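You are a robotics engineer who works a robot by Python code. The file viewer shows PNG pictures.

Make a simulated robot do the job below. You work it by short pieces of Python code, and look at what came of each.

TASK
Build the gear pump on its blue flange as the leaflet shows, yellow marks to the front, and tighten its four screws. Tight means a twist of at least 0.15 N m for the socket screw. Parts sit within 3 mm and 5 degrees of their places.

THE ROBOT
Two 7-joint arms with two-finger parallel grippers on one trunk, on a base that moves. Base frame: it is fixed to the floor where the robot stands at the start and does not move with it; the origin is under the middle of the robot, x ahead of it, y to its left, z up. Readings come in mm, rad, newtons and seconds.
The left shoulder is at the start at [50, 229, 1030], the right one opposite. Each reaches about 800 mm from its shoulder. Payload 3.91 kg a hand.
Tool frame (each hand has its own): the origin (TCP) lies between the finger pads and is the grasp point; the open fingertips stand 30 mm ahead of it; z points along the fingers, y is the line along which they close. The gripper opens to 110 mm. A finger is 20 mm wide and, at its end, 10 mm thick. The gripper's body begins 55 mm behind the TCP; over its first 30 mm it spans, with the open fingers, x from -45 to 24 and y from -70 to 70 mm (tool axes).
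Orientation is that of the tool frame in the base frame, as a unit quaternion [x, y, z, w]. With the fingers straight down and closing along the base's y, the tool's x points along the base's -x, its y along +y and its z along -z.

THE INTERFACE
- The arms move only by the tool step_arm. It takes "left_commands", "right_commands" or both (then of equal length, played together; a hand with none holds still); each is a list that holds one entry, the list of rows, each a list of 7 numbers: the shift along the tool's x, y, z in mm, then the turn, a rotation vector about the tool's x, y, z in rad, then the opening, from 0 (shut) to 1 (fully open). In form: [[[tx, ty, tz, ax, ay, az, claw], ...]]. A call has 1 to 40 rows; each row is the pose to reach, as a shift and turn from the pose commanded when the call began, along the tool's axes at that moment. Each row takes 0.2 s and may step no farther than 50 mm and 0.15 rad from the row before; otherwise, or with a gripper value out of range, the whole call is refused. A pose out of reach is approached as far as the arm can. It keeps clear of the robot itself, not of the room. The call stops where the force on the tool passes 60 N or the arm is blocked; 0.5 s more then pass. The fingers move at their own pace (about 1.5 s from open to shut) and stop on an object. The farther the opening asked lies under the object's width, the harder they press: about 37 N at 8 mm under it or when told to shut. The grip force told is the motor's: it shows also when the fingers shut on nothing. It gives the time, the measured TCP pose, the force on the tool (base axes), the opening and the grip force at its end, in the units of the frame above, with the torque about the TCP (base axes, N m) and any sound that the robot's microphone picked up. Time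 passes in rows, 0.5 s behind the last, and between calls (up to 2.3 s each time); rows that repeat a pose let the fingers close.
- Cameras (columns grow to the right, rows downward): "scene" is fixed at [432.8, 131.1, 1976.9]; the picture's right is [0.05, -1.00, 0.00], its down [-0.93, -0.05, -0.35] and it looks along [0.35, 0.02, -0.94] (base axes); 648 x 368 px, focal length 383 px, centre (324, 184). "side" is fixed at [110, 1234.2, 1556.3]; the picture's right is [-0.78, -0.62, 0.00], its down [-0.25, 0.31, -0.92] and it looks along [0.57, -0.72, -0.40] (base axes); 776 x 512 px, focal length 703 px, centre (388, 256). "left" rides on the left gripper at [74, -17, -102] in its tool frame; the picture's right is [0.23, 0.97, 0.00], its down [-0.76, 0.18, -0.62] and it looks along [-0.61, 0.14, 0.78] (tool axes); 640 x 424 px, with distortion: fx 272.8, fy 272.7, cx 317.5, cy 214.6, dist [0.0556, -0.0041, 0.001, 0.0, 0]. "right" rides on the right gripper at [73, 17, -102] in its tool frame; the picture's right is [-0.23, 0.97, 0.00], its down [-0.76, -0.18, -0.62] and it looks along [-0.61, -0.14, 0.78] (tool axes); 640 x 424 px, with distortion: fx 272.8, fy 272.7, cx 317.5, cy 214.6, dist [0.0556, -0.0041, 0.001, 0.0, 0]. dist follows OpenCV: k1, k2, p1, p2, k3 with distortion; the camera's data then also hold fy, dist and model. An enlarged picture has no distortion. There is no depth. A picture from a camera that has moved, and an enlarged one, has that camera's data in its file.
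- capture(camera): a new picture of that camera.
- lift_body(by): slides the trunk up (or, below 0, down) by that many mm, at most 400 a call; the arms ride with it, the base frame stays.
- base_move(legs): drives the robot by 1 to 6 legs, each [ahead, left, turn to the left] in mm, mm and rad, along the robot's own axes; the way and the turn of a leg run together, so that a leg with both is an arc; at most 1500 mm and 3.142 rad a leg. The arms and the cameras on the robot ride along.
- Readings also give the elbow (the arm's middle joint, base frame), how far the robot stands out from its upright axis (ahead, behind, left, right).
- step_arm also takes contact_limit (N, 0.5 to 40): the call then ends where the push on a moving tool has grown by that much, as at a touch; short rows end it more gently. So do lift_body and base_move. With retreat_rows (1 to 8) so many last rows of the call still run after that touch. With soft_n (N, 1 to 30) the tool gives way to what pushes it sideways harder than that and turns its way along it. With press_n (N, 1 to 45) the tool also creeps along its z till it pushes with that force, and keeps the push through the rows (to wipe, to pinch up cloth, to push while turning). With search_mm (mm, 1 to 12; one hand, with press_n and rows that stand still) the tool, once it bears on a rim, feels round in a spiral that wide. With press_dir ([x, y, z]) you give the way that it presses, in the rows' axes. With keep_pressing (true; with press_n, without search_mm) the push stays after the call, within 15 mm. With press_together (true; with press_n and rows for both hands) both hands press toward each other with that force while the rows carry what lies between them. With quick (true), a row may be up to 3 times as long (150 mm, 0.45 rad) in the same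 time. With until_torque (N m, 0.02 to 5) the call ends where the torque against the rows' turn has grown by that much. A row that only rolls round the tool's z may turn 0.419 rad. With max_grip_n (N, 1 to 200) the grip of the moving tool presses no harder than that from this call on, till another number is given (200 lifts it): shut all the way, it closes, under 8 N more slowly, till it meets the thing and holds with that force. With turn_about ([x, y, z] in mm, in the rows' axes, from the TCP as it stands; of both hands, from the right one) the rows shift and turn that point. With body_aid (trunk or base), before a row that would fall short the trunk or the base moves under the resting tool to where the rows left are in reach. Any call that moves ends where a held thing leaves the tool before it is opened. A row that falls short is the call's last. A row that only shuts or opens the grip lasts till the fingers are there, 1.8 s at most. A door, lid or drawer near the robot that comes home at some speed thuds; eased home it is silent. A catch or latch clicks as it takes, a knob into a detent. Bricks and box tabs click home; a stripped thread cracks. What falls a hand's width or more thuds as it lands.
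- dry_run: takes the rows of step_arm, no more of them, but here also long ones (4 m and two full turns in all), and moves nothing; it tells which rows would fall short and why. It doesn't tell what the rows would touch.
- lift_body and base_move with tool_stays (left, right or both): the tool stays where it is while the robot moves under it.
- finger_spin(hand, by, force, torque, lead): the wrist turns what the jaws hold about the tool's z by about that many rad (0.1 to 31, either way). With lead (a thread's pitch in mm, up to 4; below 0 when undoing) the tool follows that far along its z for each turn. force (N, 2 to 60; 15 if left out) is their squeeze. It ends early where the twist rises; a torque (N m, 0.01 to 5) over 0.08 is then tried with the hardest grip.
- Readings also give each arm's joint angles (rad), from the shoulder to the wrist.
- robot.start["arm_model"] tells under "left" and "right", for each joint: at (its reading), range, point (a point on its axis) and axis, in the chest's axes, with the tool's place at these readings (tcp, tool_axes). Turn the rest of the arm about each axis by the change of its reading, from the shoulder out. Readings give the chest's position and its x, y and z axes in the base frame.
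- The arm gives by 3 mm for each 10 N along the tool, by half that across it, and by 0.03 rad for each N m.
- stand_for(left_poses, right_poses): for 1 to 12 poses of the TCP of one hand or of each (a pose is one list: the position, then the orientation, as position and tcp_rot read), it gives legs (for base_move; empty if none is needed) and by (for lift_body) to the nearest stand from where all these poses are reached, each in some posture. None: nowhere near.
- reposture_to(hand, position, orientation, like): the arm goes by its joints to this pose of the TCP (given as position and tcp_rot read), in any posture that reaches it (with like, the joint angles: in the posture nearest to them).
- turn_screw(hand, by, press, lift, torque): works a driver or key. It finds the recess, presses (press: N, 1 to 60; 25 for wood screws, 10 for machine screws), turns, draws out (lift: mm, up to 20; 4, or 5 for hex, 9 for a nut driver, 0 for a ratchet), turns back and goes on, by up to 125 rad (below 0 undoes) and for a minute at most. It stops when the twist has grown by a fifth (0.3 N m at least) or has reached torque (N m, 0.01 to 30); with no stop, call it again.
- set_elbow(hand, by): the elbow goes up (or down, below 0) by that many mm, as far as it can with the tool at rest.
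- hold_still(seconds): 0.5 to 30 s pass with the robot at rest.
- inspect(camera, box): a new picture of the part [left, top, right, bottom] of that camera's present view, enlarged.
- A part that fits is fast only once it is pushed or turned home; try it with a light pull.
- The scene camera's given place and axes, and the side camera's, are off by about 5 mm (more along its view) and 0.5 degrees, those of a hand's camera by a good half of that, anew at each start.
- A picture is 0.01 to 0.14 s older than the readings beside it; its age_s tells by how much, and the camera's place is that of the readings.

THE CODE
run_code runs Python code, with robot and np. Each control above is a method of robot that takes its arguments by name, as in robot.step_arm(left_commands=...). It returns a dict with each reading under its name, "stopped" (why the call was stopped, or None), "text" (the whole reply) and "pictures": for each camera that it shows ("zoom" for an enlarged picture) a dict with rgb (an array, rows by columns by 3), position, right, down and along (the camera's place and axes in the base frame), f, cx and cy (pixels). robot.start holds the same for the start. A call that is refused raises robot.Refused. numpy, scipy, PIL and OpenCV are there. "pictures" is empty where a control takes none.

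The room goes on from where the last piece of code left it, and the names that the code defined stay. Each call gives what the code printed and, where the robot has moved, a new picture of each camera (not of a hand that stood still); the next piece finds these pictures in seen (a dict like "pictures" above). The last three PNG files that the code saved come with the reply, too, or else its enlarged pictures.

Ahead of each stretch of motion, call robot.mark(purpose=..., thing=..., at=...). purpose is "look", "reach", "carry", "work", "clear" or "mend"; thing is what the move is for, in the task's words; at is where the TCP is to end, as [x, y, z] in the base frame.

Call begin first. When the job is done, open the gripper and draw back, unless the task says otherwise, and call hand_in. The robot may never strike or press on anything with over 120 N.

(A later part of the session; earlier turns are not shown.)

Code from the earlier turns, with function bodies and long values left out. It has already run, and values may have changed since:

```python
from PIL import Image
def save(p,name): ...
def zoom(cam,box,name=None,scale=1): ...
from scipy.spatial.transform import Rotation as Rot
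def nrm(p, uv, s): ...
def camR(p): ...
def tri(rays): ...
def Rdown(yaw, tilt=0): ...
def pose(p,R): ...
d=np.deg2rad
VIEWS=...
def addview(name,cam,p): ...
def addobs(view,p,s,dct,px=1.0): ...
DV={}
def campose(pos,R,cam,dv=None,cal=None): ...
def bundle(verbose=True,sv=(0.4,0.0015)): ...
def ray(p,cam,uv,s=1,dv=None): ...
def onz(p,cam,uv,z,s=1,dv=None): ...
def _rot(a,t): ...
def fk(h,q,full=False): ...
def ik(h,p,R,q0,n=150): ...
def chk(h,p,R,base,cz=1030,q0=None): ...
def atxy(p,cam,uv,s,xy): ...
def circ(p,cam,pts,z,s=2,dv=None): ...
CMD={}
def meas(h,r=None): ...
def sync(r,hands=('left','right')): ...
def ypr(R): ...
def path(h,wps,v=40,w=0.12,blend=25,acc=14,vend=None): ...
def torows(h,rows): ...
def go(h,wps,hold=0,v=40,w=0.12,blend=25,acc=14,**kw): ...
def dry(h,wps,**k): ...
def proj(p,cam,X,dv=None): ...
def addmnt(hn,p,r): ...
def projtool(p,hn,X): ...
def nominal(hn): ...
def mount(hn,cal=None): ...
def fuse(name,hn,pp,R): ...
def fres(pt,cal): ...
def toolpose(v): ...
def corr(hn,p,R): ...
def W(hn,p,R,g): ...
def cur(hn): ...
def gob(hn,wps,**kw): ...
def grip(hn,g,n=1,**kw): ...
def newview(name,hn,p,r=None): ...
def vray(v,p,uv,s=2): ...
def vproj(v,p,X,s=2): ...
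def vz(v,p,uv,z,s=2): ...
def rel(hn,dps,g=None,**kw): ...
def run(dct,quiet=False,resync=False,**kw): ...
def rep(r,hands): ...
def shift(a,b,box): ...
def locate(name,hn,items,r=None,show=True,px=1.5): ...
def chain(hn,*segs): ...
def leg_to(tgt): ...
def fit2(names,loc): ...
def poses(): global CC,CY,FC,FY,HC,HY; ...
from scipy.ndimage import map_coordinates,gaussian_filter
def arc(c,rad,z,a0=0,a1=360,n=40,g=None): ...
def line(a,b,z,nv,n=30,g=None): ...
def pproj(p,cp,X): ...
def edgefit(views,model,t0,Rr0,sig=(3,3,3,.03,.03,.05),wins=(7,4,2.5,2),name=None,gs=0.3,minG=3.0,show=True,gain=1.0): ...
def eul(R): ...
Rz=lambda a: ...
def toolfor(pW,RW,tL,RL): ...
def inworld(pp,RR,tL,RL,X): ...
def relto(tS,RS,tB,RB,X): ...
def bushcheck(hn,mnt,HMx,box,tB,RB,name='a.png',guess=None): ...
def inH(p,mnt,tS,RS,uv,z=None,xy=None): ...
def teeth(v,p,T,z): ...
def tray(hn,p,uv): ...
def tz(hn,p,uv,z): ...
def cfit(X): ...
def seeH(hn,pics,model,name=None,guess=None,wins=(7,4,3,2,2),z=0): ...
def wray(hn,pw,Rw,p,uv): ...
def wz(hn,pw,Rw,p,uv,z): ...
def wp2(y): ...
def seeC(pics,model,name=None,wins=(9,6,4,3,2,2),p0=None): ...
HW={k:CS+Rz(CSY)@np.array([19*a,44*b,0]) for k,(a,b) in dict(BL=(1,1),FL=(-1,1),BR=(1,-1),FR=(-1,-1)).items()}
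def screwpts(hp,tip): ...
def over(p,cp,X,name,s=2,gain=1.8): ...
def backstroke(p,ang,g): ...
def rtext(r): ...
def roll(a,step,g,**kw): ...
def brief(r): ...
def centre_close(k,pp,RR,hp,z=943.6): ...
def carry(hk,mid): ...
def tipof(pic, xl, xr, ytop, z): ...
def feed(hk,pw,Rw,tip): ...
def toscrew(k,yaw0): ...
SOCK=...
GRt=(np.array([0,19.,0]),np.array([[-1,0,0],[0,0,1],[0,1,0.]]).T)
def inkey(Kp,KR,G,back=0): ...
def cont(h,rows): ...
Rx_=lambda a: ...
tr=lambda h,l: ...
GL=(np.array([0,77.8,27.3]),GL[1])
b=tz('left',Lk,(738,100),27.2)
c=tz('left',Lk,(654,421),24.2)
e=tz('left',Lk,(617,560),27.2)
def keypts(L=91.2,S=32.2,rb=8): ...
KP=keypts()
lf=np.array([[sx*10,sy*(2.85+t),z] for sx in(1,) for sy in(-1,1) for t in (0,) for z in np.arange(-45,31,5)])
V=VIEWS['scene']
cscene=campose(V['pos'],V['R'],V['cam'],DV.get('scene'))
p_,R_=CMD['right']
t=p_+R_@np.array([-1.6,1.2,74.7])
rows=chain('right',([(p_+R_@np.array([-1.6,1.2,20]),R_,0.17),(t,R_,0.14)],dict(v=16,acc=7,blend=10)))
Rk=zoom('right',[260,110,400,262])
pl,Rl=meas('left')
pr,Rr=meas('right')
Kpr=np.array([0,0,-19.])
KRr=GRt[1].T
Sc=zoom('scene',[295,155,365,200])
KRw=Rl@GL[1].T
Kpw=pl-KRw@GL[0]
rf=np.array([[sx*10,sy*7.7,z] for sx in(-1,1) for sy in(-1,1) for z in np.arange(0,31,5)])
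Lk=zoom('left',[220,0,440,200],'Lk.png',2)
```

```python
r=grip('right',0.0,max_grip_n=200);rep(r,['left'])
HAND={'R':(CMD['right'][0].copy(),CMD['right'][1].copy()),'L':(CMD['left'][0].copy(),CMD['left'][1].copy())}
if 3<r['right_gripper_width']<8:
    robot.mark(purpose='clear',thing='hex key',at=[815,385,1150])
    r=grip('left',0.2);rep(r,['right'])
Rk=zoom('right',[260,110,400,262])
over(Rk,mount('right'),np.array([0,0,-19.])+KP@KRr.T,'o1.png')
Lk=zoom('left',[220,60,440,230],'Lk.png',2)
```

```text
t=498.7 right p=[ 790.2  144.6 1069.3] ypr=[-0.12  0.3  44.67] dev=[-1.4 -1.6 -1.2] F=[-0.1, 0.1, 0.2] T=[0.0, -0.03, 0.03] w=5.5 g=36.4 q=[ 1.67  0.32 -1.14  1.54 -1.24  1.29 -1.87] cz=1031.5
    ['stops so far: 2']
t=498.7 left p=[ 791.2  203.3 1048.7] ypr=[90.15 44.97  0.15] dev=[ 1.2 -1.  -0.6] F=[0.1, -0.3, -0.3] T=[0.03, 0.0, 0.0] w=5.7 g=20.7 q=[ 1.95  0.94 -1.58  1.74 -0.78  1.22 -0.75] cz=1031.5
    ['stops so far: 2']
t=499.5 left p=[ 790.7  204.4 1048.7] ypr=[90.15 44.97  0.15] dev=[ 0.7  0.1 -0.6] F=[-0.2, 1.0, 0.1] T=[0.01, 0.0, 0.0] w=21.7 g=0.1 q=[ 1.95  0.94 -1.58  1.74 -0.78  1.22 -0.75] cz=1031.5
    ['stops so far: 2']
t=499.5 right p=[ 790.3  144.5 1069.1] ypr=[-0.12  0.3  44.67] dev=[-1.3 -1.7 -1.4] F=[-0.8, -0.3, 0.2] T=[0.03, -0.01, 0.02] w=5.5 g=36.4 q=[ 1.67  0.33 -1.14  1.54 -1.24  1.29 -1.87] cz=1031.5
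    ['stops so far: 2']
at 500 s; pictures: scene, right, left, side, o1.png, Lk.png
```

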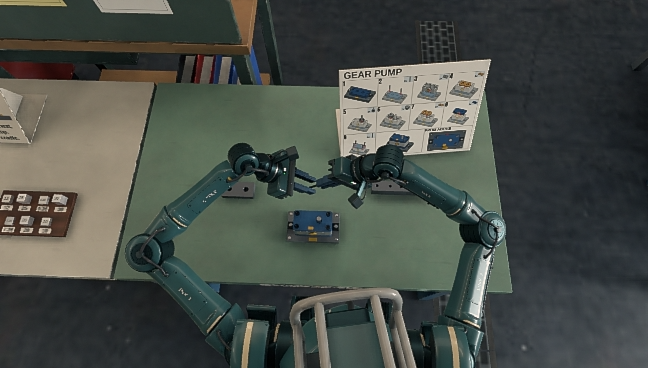

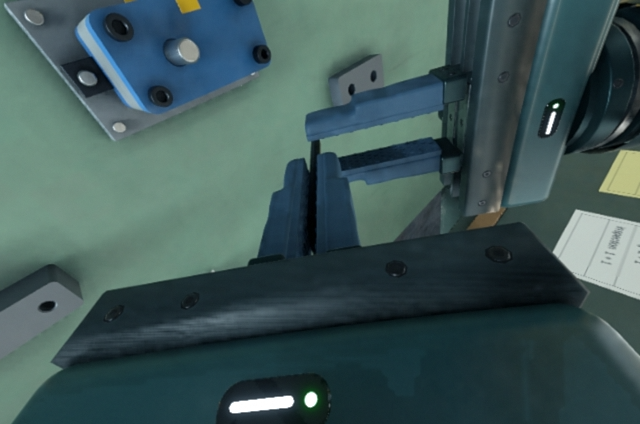

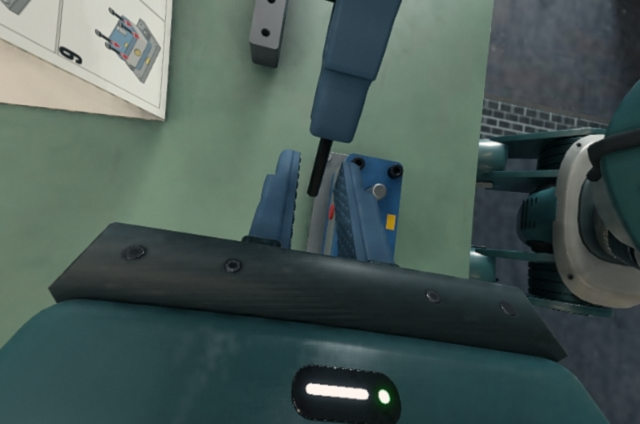

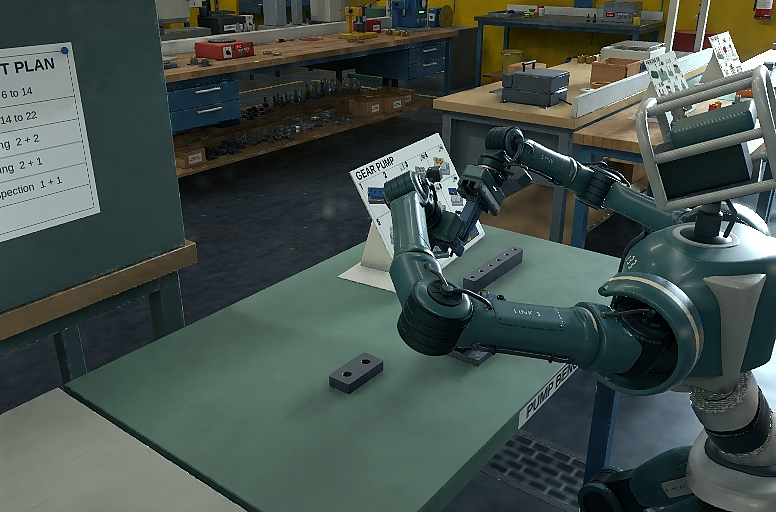

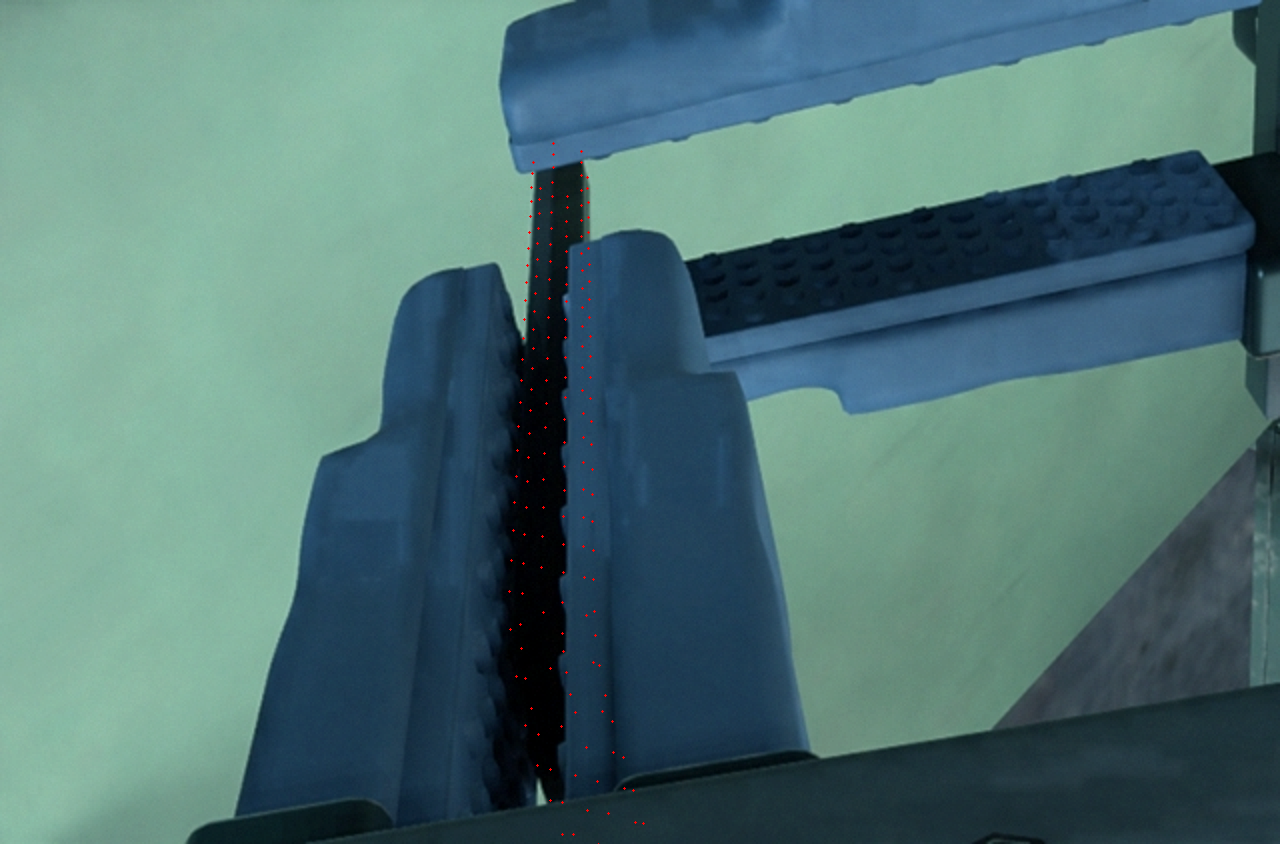

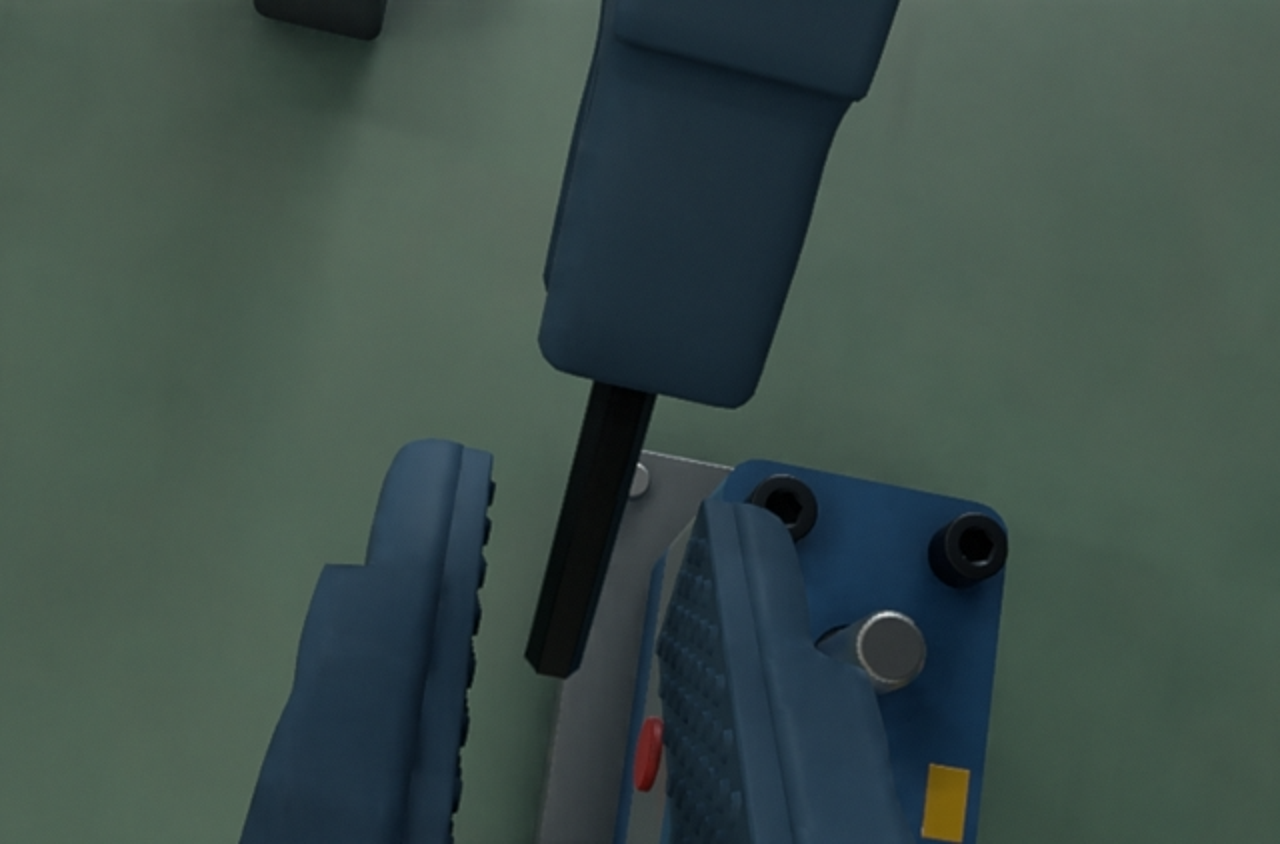

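```python
print('tip by left cam',tz('left',Lk,(553,662),27.2))
def rect(pic,pw,Rw,c,z=937.9,n=300,half=8,hn='right'):
    g=np.linspace(half,-half,n);X,Y=np.meshgrid(g,g,indexing='ij')  # rows: +x up, cols: +y left
    P=np.c_[c[0]+X.ravel(),c[1]+Y.ravel(),np.full(n*n,z)]
    uv=pproj(pic,mount(hn),(P-pw)@Rw)
    im=np.stack([map_coordinates(pic['rgb'][...,k].astype(float),[uv[:,1],uv[:,0]],order=1,mode='nearest') for k in range(3)],-1).reshape(n,n,3)
    return im
def showr(ims,name,gain=5):
    Image.fromarray(np.clip(255*(np.clip(np.hstack(ims)*gain,0,255)/255)**0.7,0,255).astype(np.uint8)).save(name)
ims=[rect(SOCK[k],SOCK['pw'],SOCK['Rw'],HW[k],z=937.9+dz) for k,dz in(('BL',0),('FR',0.2),('FL',0.45))]
pb,Rb=SOCK['BRread'];hp=tz('right',SOCK['BRpic'],(642,538),24.8);pb2=np.r_[HW['BR'][:2],938.6]-Rb@hp
ims.append(rect(SOCK['BRpic'],pb2,Rb,HW['BR'],z=938.1))
showr(ims,'socks.png')
```

```text
tip by left cam [-13.285  -0.174  27.2  ]
at 500 s; pictures: socks.png
```

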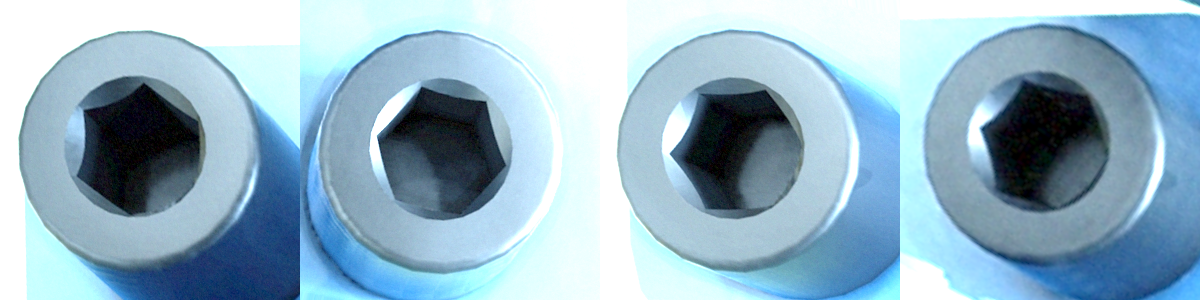

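```python
SA={'BL':-5.0,'FR':17.5,'FL':33.0,'BR':14.3}
TIP=np.array([0,0,72.2])
pL,RL=CMD['left'];LW=np.array([805,400,1165.])
rowsL=chain('left',([(pL-45*RL[:,2],RL,0.2),(LW,RL,0.2)],dict(v=32,acc=12,blend=20)))
pR,RR_=CMD['right'];Rt=Rdown(d(SA['BL']));t=np.r_[HW['BL'][:2],938.4+6+TIP[2]]
robot.mark(purpose='carry',thing='hex key',at=t.tolist())
rowsR=chain('right',([(np.array([750,222,1040.]),Rot.from_euler('x',d(3)).as_matrix()@Rt,0),(t,Rt,0)],dict(v=22,w=0.11,acc=8,blend=15)))
rowsR=[(pR,RR_,0)]*4+rowsR
n=max(len(rowsL),len(rowsR));rowsL+=[rowsL[-1]]*(n-len(rowsL))
print([ (p+R@TIP).round(0).tolist() for p,R,g in rowsR])
tx=robot.dry_run(left_commands=[cont('left',rowsL)],right_commands=[cont('right',rowsR)])['text'];print(n,tx)
if 'every row' in tx: r=run({'left':rowsL,'right':rowsR})
Hd=zoom('right',[280,105,350,175],'Hd.png',2)
Hb=zoom('right',[150,25,360,175],'Hb.png',2)
Sb=zoom('side',[435,280,505,326],'Sb.png',1.6)
```

```text
[[792.0, 197.0, 1019.0], [792.0, 197.0, 1019.0], [792.0, 197.0, 1019.0], [792.0, 197.0, 1019.0], [790.0, 199.0, 1016.0], [786.0, 203.0, 1010.0], [780.0, 207.0, 1001.0], [775.0, 211.0, 994.0], [769.0, 215.0, 986.0], [763.0, 218.0, 980.0], [757.0, 222.0, 974.0], [752.0, 224.0, 968.0], [747.0, 227.0, 958.0], [744.0, 228.0, 949.0], [742.0, 228.0, 944.0]]
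15 every row is in reach
t=503.0 left p=[ 804.4  400.7 1166. ] ypr=[90.15 44.97  0.15] dev=[-0.6  0.7  1. ] F=[0.0, 0.1, -0.1] T=[0.01, 0.01, 0.0] w=21.7 g=0.0 q=[ 2.12  1.   -1.51  1.12 -0.7   1.87 -1.02] cz=1032.1
t=503.0 right p=[ 742.1  228.  1016.7] ypr=[-5.04 -0.02 -0.46] dev=[-0.3 -0.2  0.1] F=[0.0, -0.1, -0.9] T=[0.01, -0.02, 0.05] w=5.5 g=36.8 q=[ 1.94 -0.26 -1.44  1.07 -1.26  1.77 -1.68] cz=1032.1
    ['stops so far: 2']
at 503 s; pictures: scene, right, left, side, Hd.png, Hb.png, Sb.png
```

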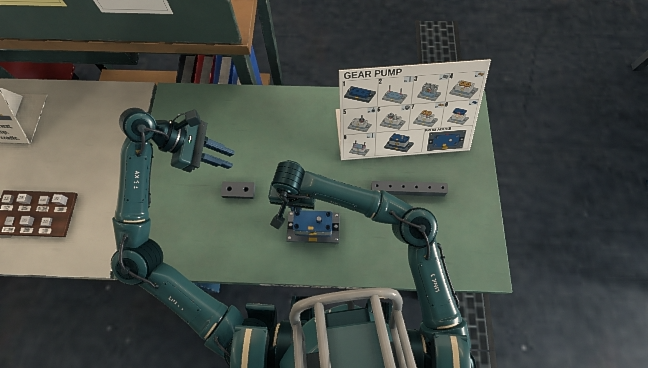

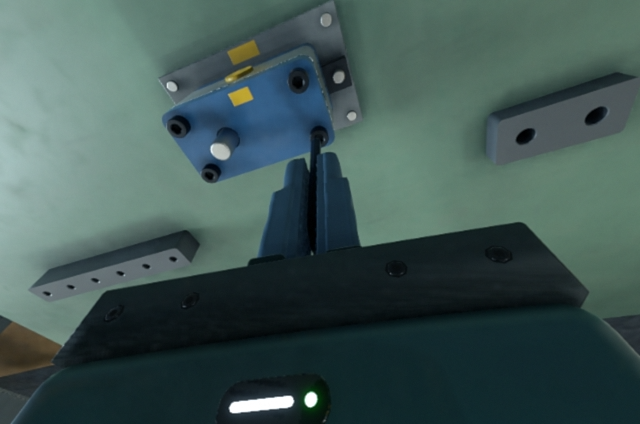

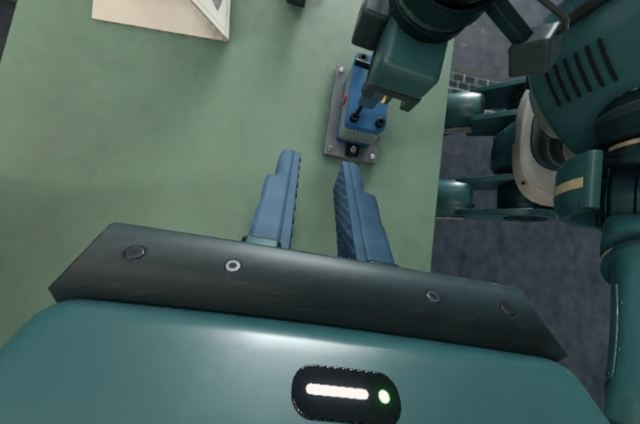

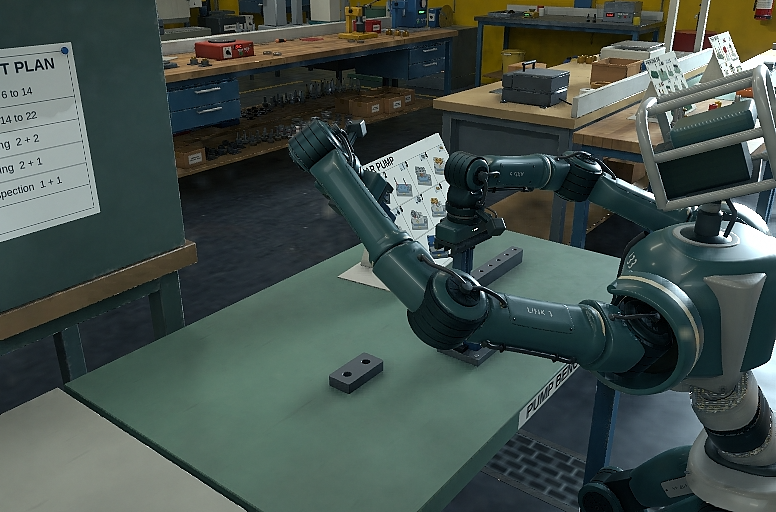

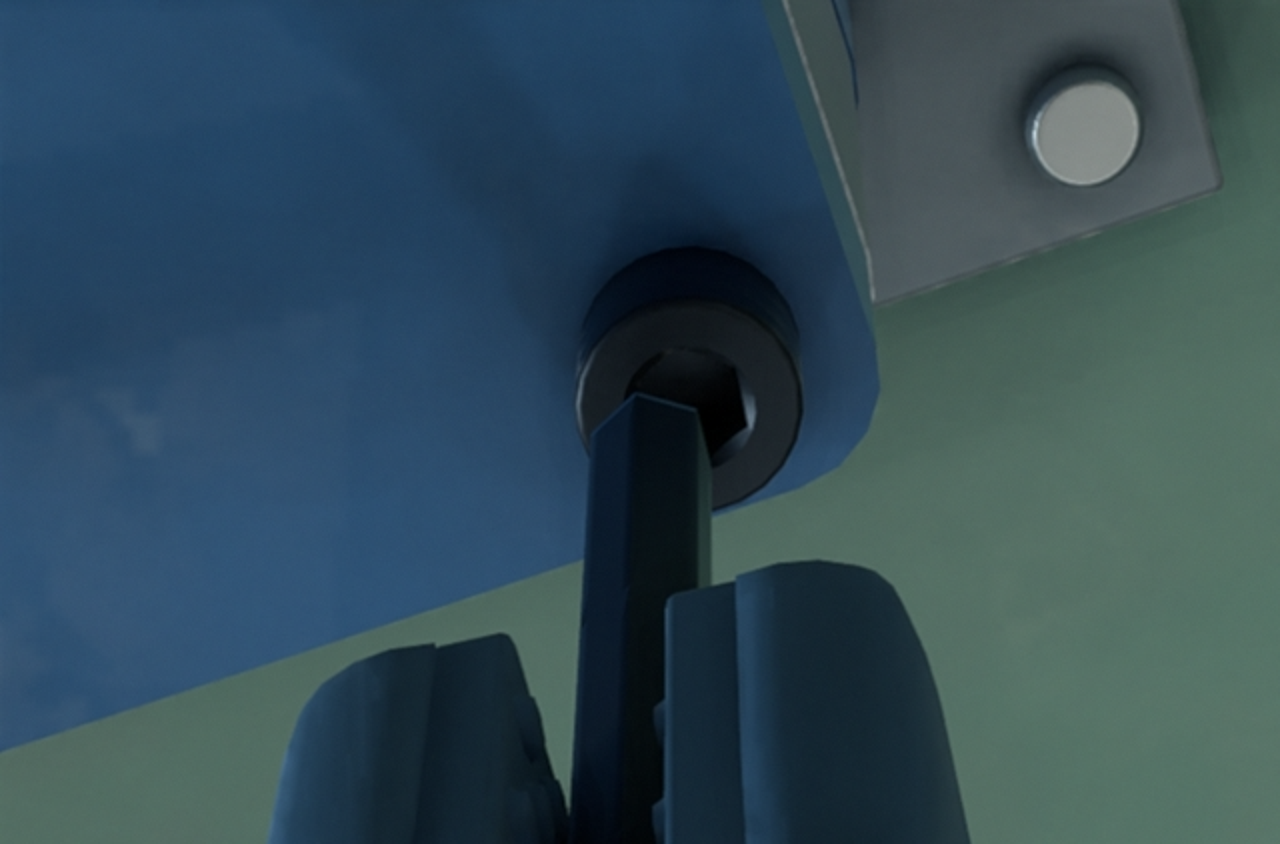

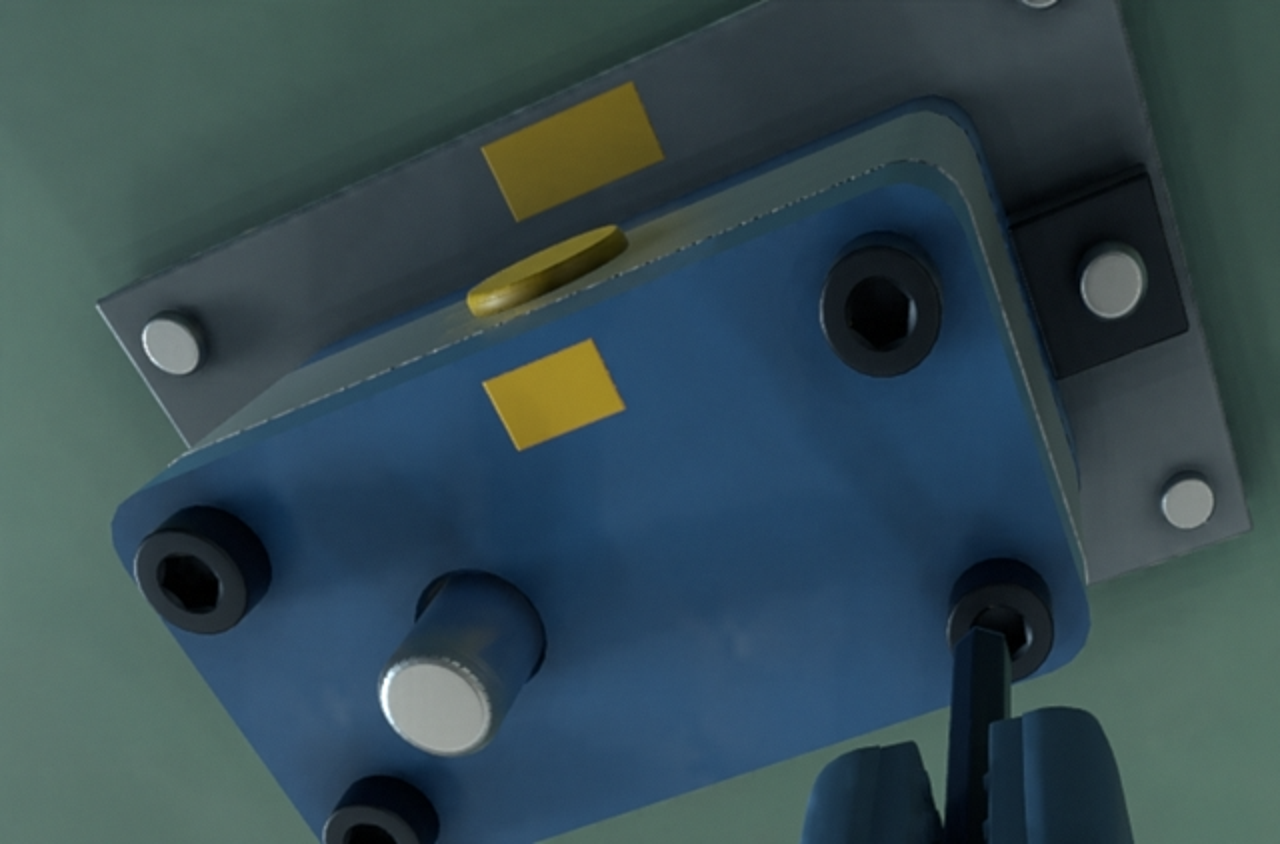

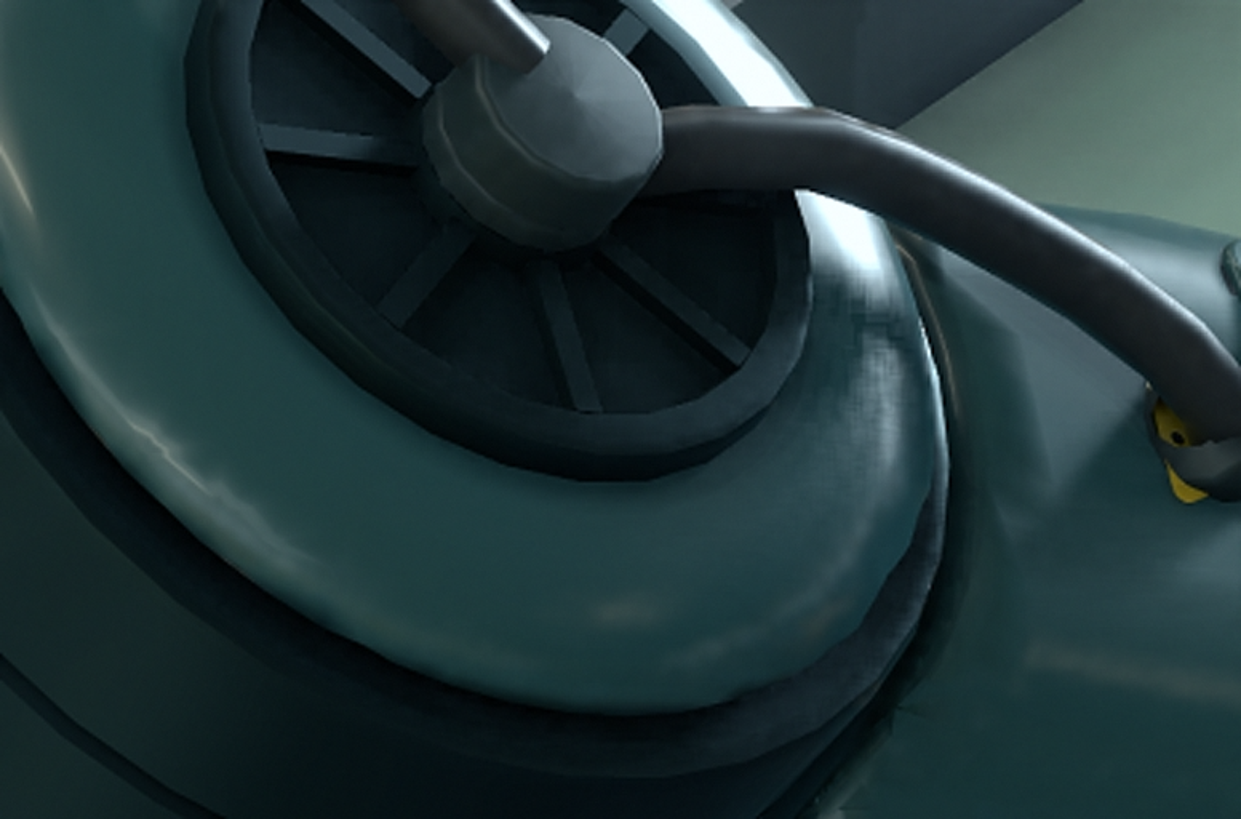

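```python
CMk=line((-29,-44),(-29,44),0,(-1,0),40,'w')+line((29,-20),(29,25),0,(1,0),30,'w')+line((-8,-55),(10,-55),0,(0,-1),22,'l')+line((-20,55),(15,55),0,(0,1),20,'l')
pw,Rw=seeC([Hb],CMk,'fit',wins=(12,8,4,3,2,2))
for z in (71,72,73):
    v=[tz('right',Hd,uv,z) for uv in [(638,393),(594,433),(697,408)]]
    c=np.mean([v[0]-[3.464,0,0],v[1]-[1.732,-3,0],v[2]-[1.732,3,0]],axis=0);print(z,c.round(2),np.round(v,2).tolist())
print('head',wz('right',pw,Rw,Hd,(691,408),938.4),HW['BL'])
Lk=zoom('left',[330,85,400,135],'Lk.png',2)
```

```text
edges 111 median px 0.01 inl 0.99 {'l': -0.08, 'w': 0.17}
tool by cover [ 743.34  225.96 1011.1 ] [-5.19  0.18 -0.84] reading [ 742.1  228.  1016.7]
71 [-0.63  0.16 71.  ] [[2.77, 0.14, 71.0], [1.09, -2.78, 71.0], [1.17, 3.1, 71.0]]
72 [-1.04  0.05 72.  ] [[2.36, 0.04, 72.0], [0.67, -2.91, 72.0], [0.76, 3.01, 72.0]]
73 [-1.45 -0.06 73.  ] [[1.96, -0.07, 73.0], [0.26, -3.03, 73.0], [0.35, 2.92, 73.0]]
head [742.692 227.573 938.4  ] [742.397 228.215 930.403]
at 503 s; pictures: fit0.png, Lk.png
```

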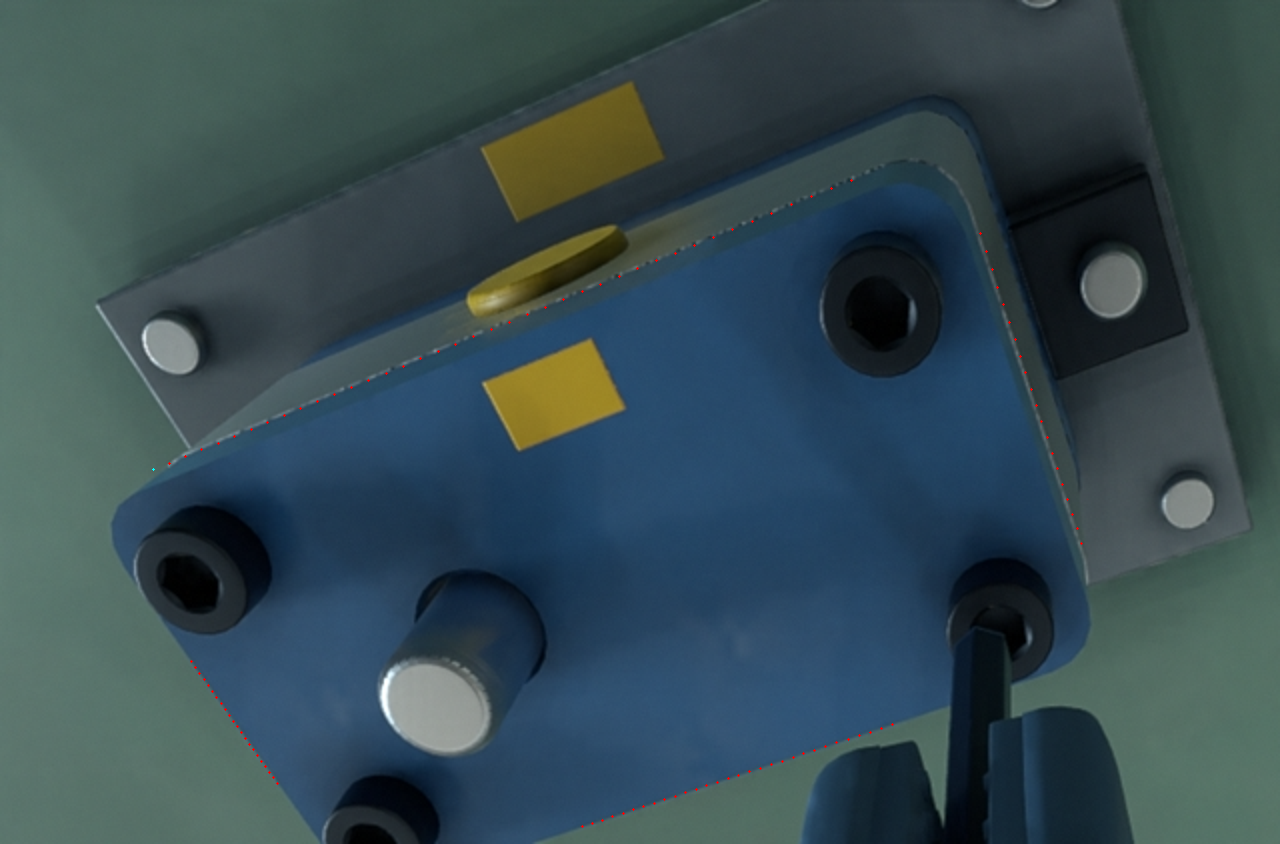

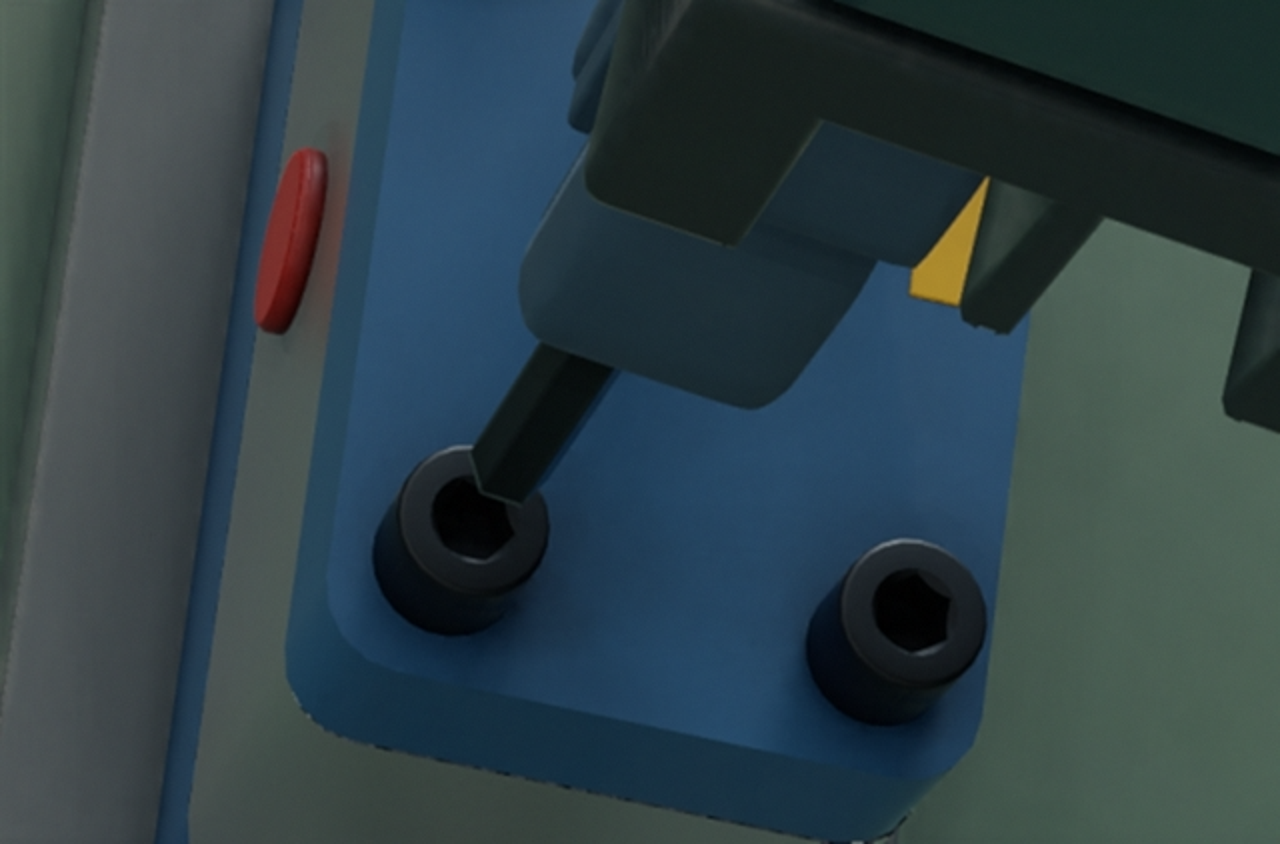

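```python
def relray(hn,pic,uvH,uvT,H):
    p_,R_=meas(hn);o,dH=wray(hn,p_,R_,pic,uvH);_,dT=wray(hn,p_,R_,pic,uvT)
    o2=H-dH*((H-o)@dH)/(dH@dH)
    return o2,dT
H=np.r_[HW['BL'][:2],938.4]
uvT=((pproj(Hd,mount('right'),np.array([[-1.04,0.05,72.]]))+0.5)*2-0.5)[0];print(uvT)
T,err=tri([relray('right',Hd,(691,408),uvT,H),relray('left',Lk,(474,520),(507.5,466.5),H)]);print(T-H,err)
pw,Rw=seeC([Hb],CMk,'fit',wins=(3,2,2,1.5),p0=np.array([742.6,227.2,1016.3]))
print('tip in tool',Rw.T@(T-pw),'head',wz('right',pw,Rw,Hd,(691,408),938.4))
```

```text
[652.811 449.699]
[-0.742 -1.964  5.94 ] [np.float64(0.006453378582962045), np.float64(0.006453378583138369)]
edges 60 median px 0.03 inl 1.0 {'l': 0.0, 'w': -0.0}
tool by cover [ 742.59  226.49 1016.34] [-5.14 -0.02 -0.45] reading [ 742.1  228.  1016.7]
tip in tool [ 0.928  0.251 72.004] head [744.34  227.843 938.4  ]
at 503 s; pictures: fit0.png
```

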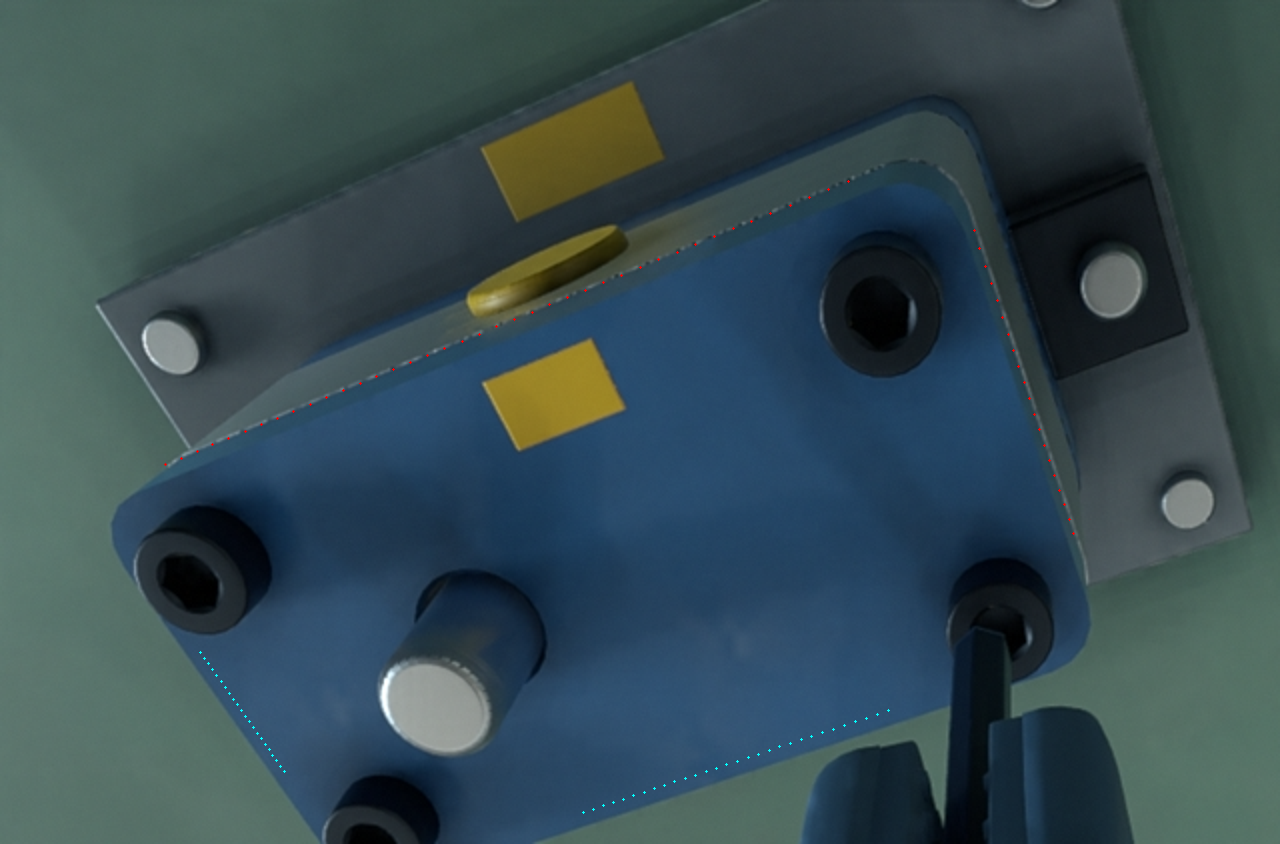

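```python
pw,Rw=seeC([Hb],CMk,'fit',wins=(3,2,2,1.5),p0=np.array([740.6,226.8,1016.3]))
print('tip in tool',Rw.T@(T-pw),'head',wz('right',pw,Rw,Hd,(691,408),938.4))
for k,uv in (('FL',(882,312)),('FR',(189,583))): print(k,wz('right',pw,Rw,Hb,uv,938.6),HW[k])
YM=[wz('right',pw,Rw,Hb,uv,930.6) for uv in [(483,383),(592,339),(626,408),(521,451)]];print(np.round(YM,2))
```

```text
edges 89 median px 0.01 inl 1.0 {'l': 0.0, 'w': 0.0}
tool by cover [ 741.09  226.38 1015.05] [-5.07 -0.01 -0.45] reading [ 742.1  228.  1016.7]
tip in tool [-0.553  0.482 70.711] head [742.323 227.917 938.4  ]
FL [704.342 227.25  938.6  ] [704.405 227.433 930.403]
FR [706.089 138.828 938.6  ] [706.217 139.451 930.403]
[[698.48 180.25 930.6 ]
 [698.21 194.26 930.6 ]
 [706.09 194.51 930.6 ]
 [706.56 180.64 930.6 ]]
at 503 s; pictures: fit0.png
```

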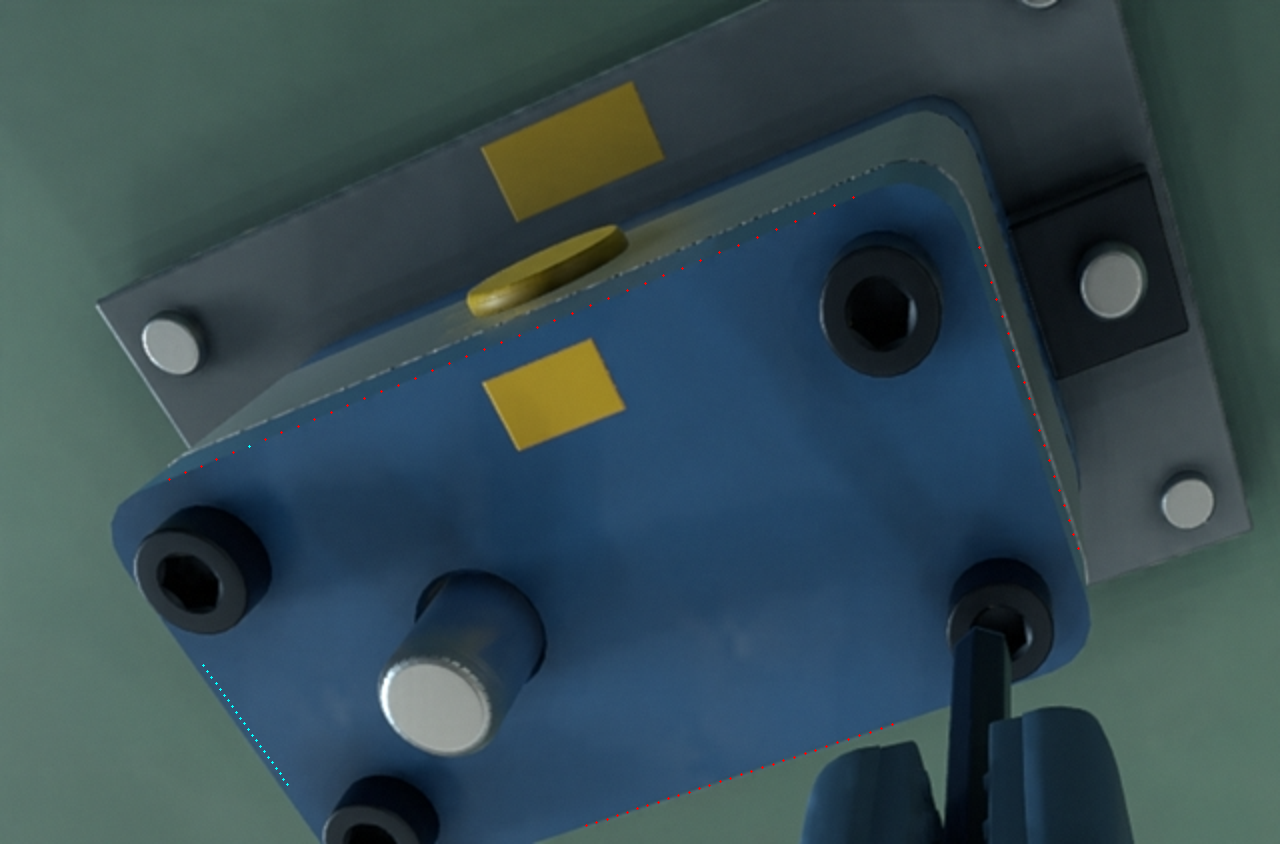

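```python
TIP=np.array([-0.7,0.1,71.2])
robot.mark(purpose='work',thing='first screw',at=[741.7,228.2,1005.5])
def sink(off,gap,lim=5):
    p_,R_=CMD['right'];o=np.r_[-off[0],-off[1],0]
    zs=[min(1.5,gap*0.3),min(3,gap*0.55)]+list(np.arange(gap-1.2,gap+7.2,1.2))
    return run({'right':[(p_+o*(0.7 if i==0 else 1)-[0,0,z],R_,0) for i,z in enumerate(zs)]},contact_limit=lim)
r=sink((T-H)[:2],5.94)
Hd=zoom('right',[280,105,350,175],'Hd.png',2)
Lk=zoom('left',[330,85,400,135],'Lk.png',2)
```

```text
t=505.8 right p=[ 742.   229.5 1004.4] ypr=[-5.04 -0.02 -0.46] dev=[-1.1 -0.7  0. ] F=[1.0, 0.4, -0.2] T=[0.04, -0.02, -0.01] w=5.5 g=36.6 q=[ 1.93 -0.26 -1.46  1.09 -1.27  1.75 -1.67] cz=1032.1
    ['stops so far: 2', "stopped in row 10 (right hand): the force on the tool changed by as much as was asked; the commanded pose now lies on the row's line, as far along as the tool got"]
at 506 s; pictures: scene, right, side, Hd.png, Lk.png
```

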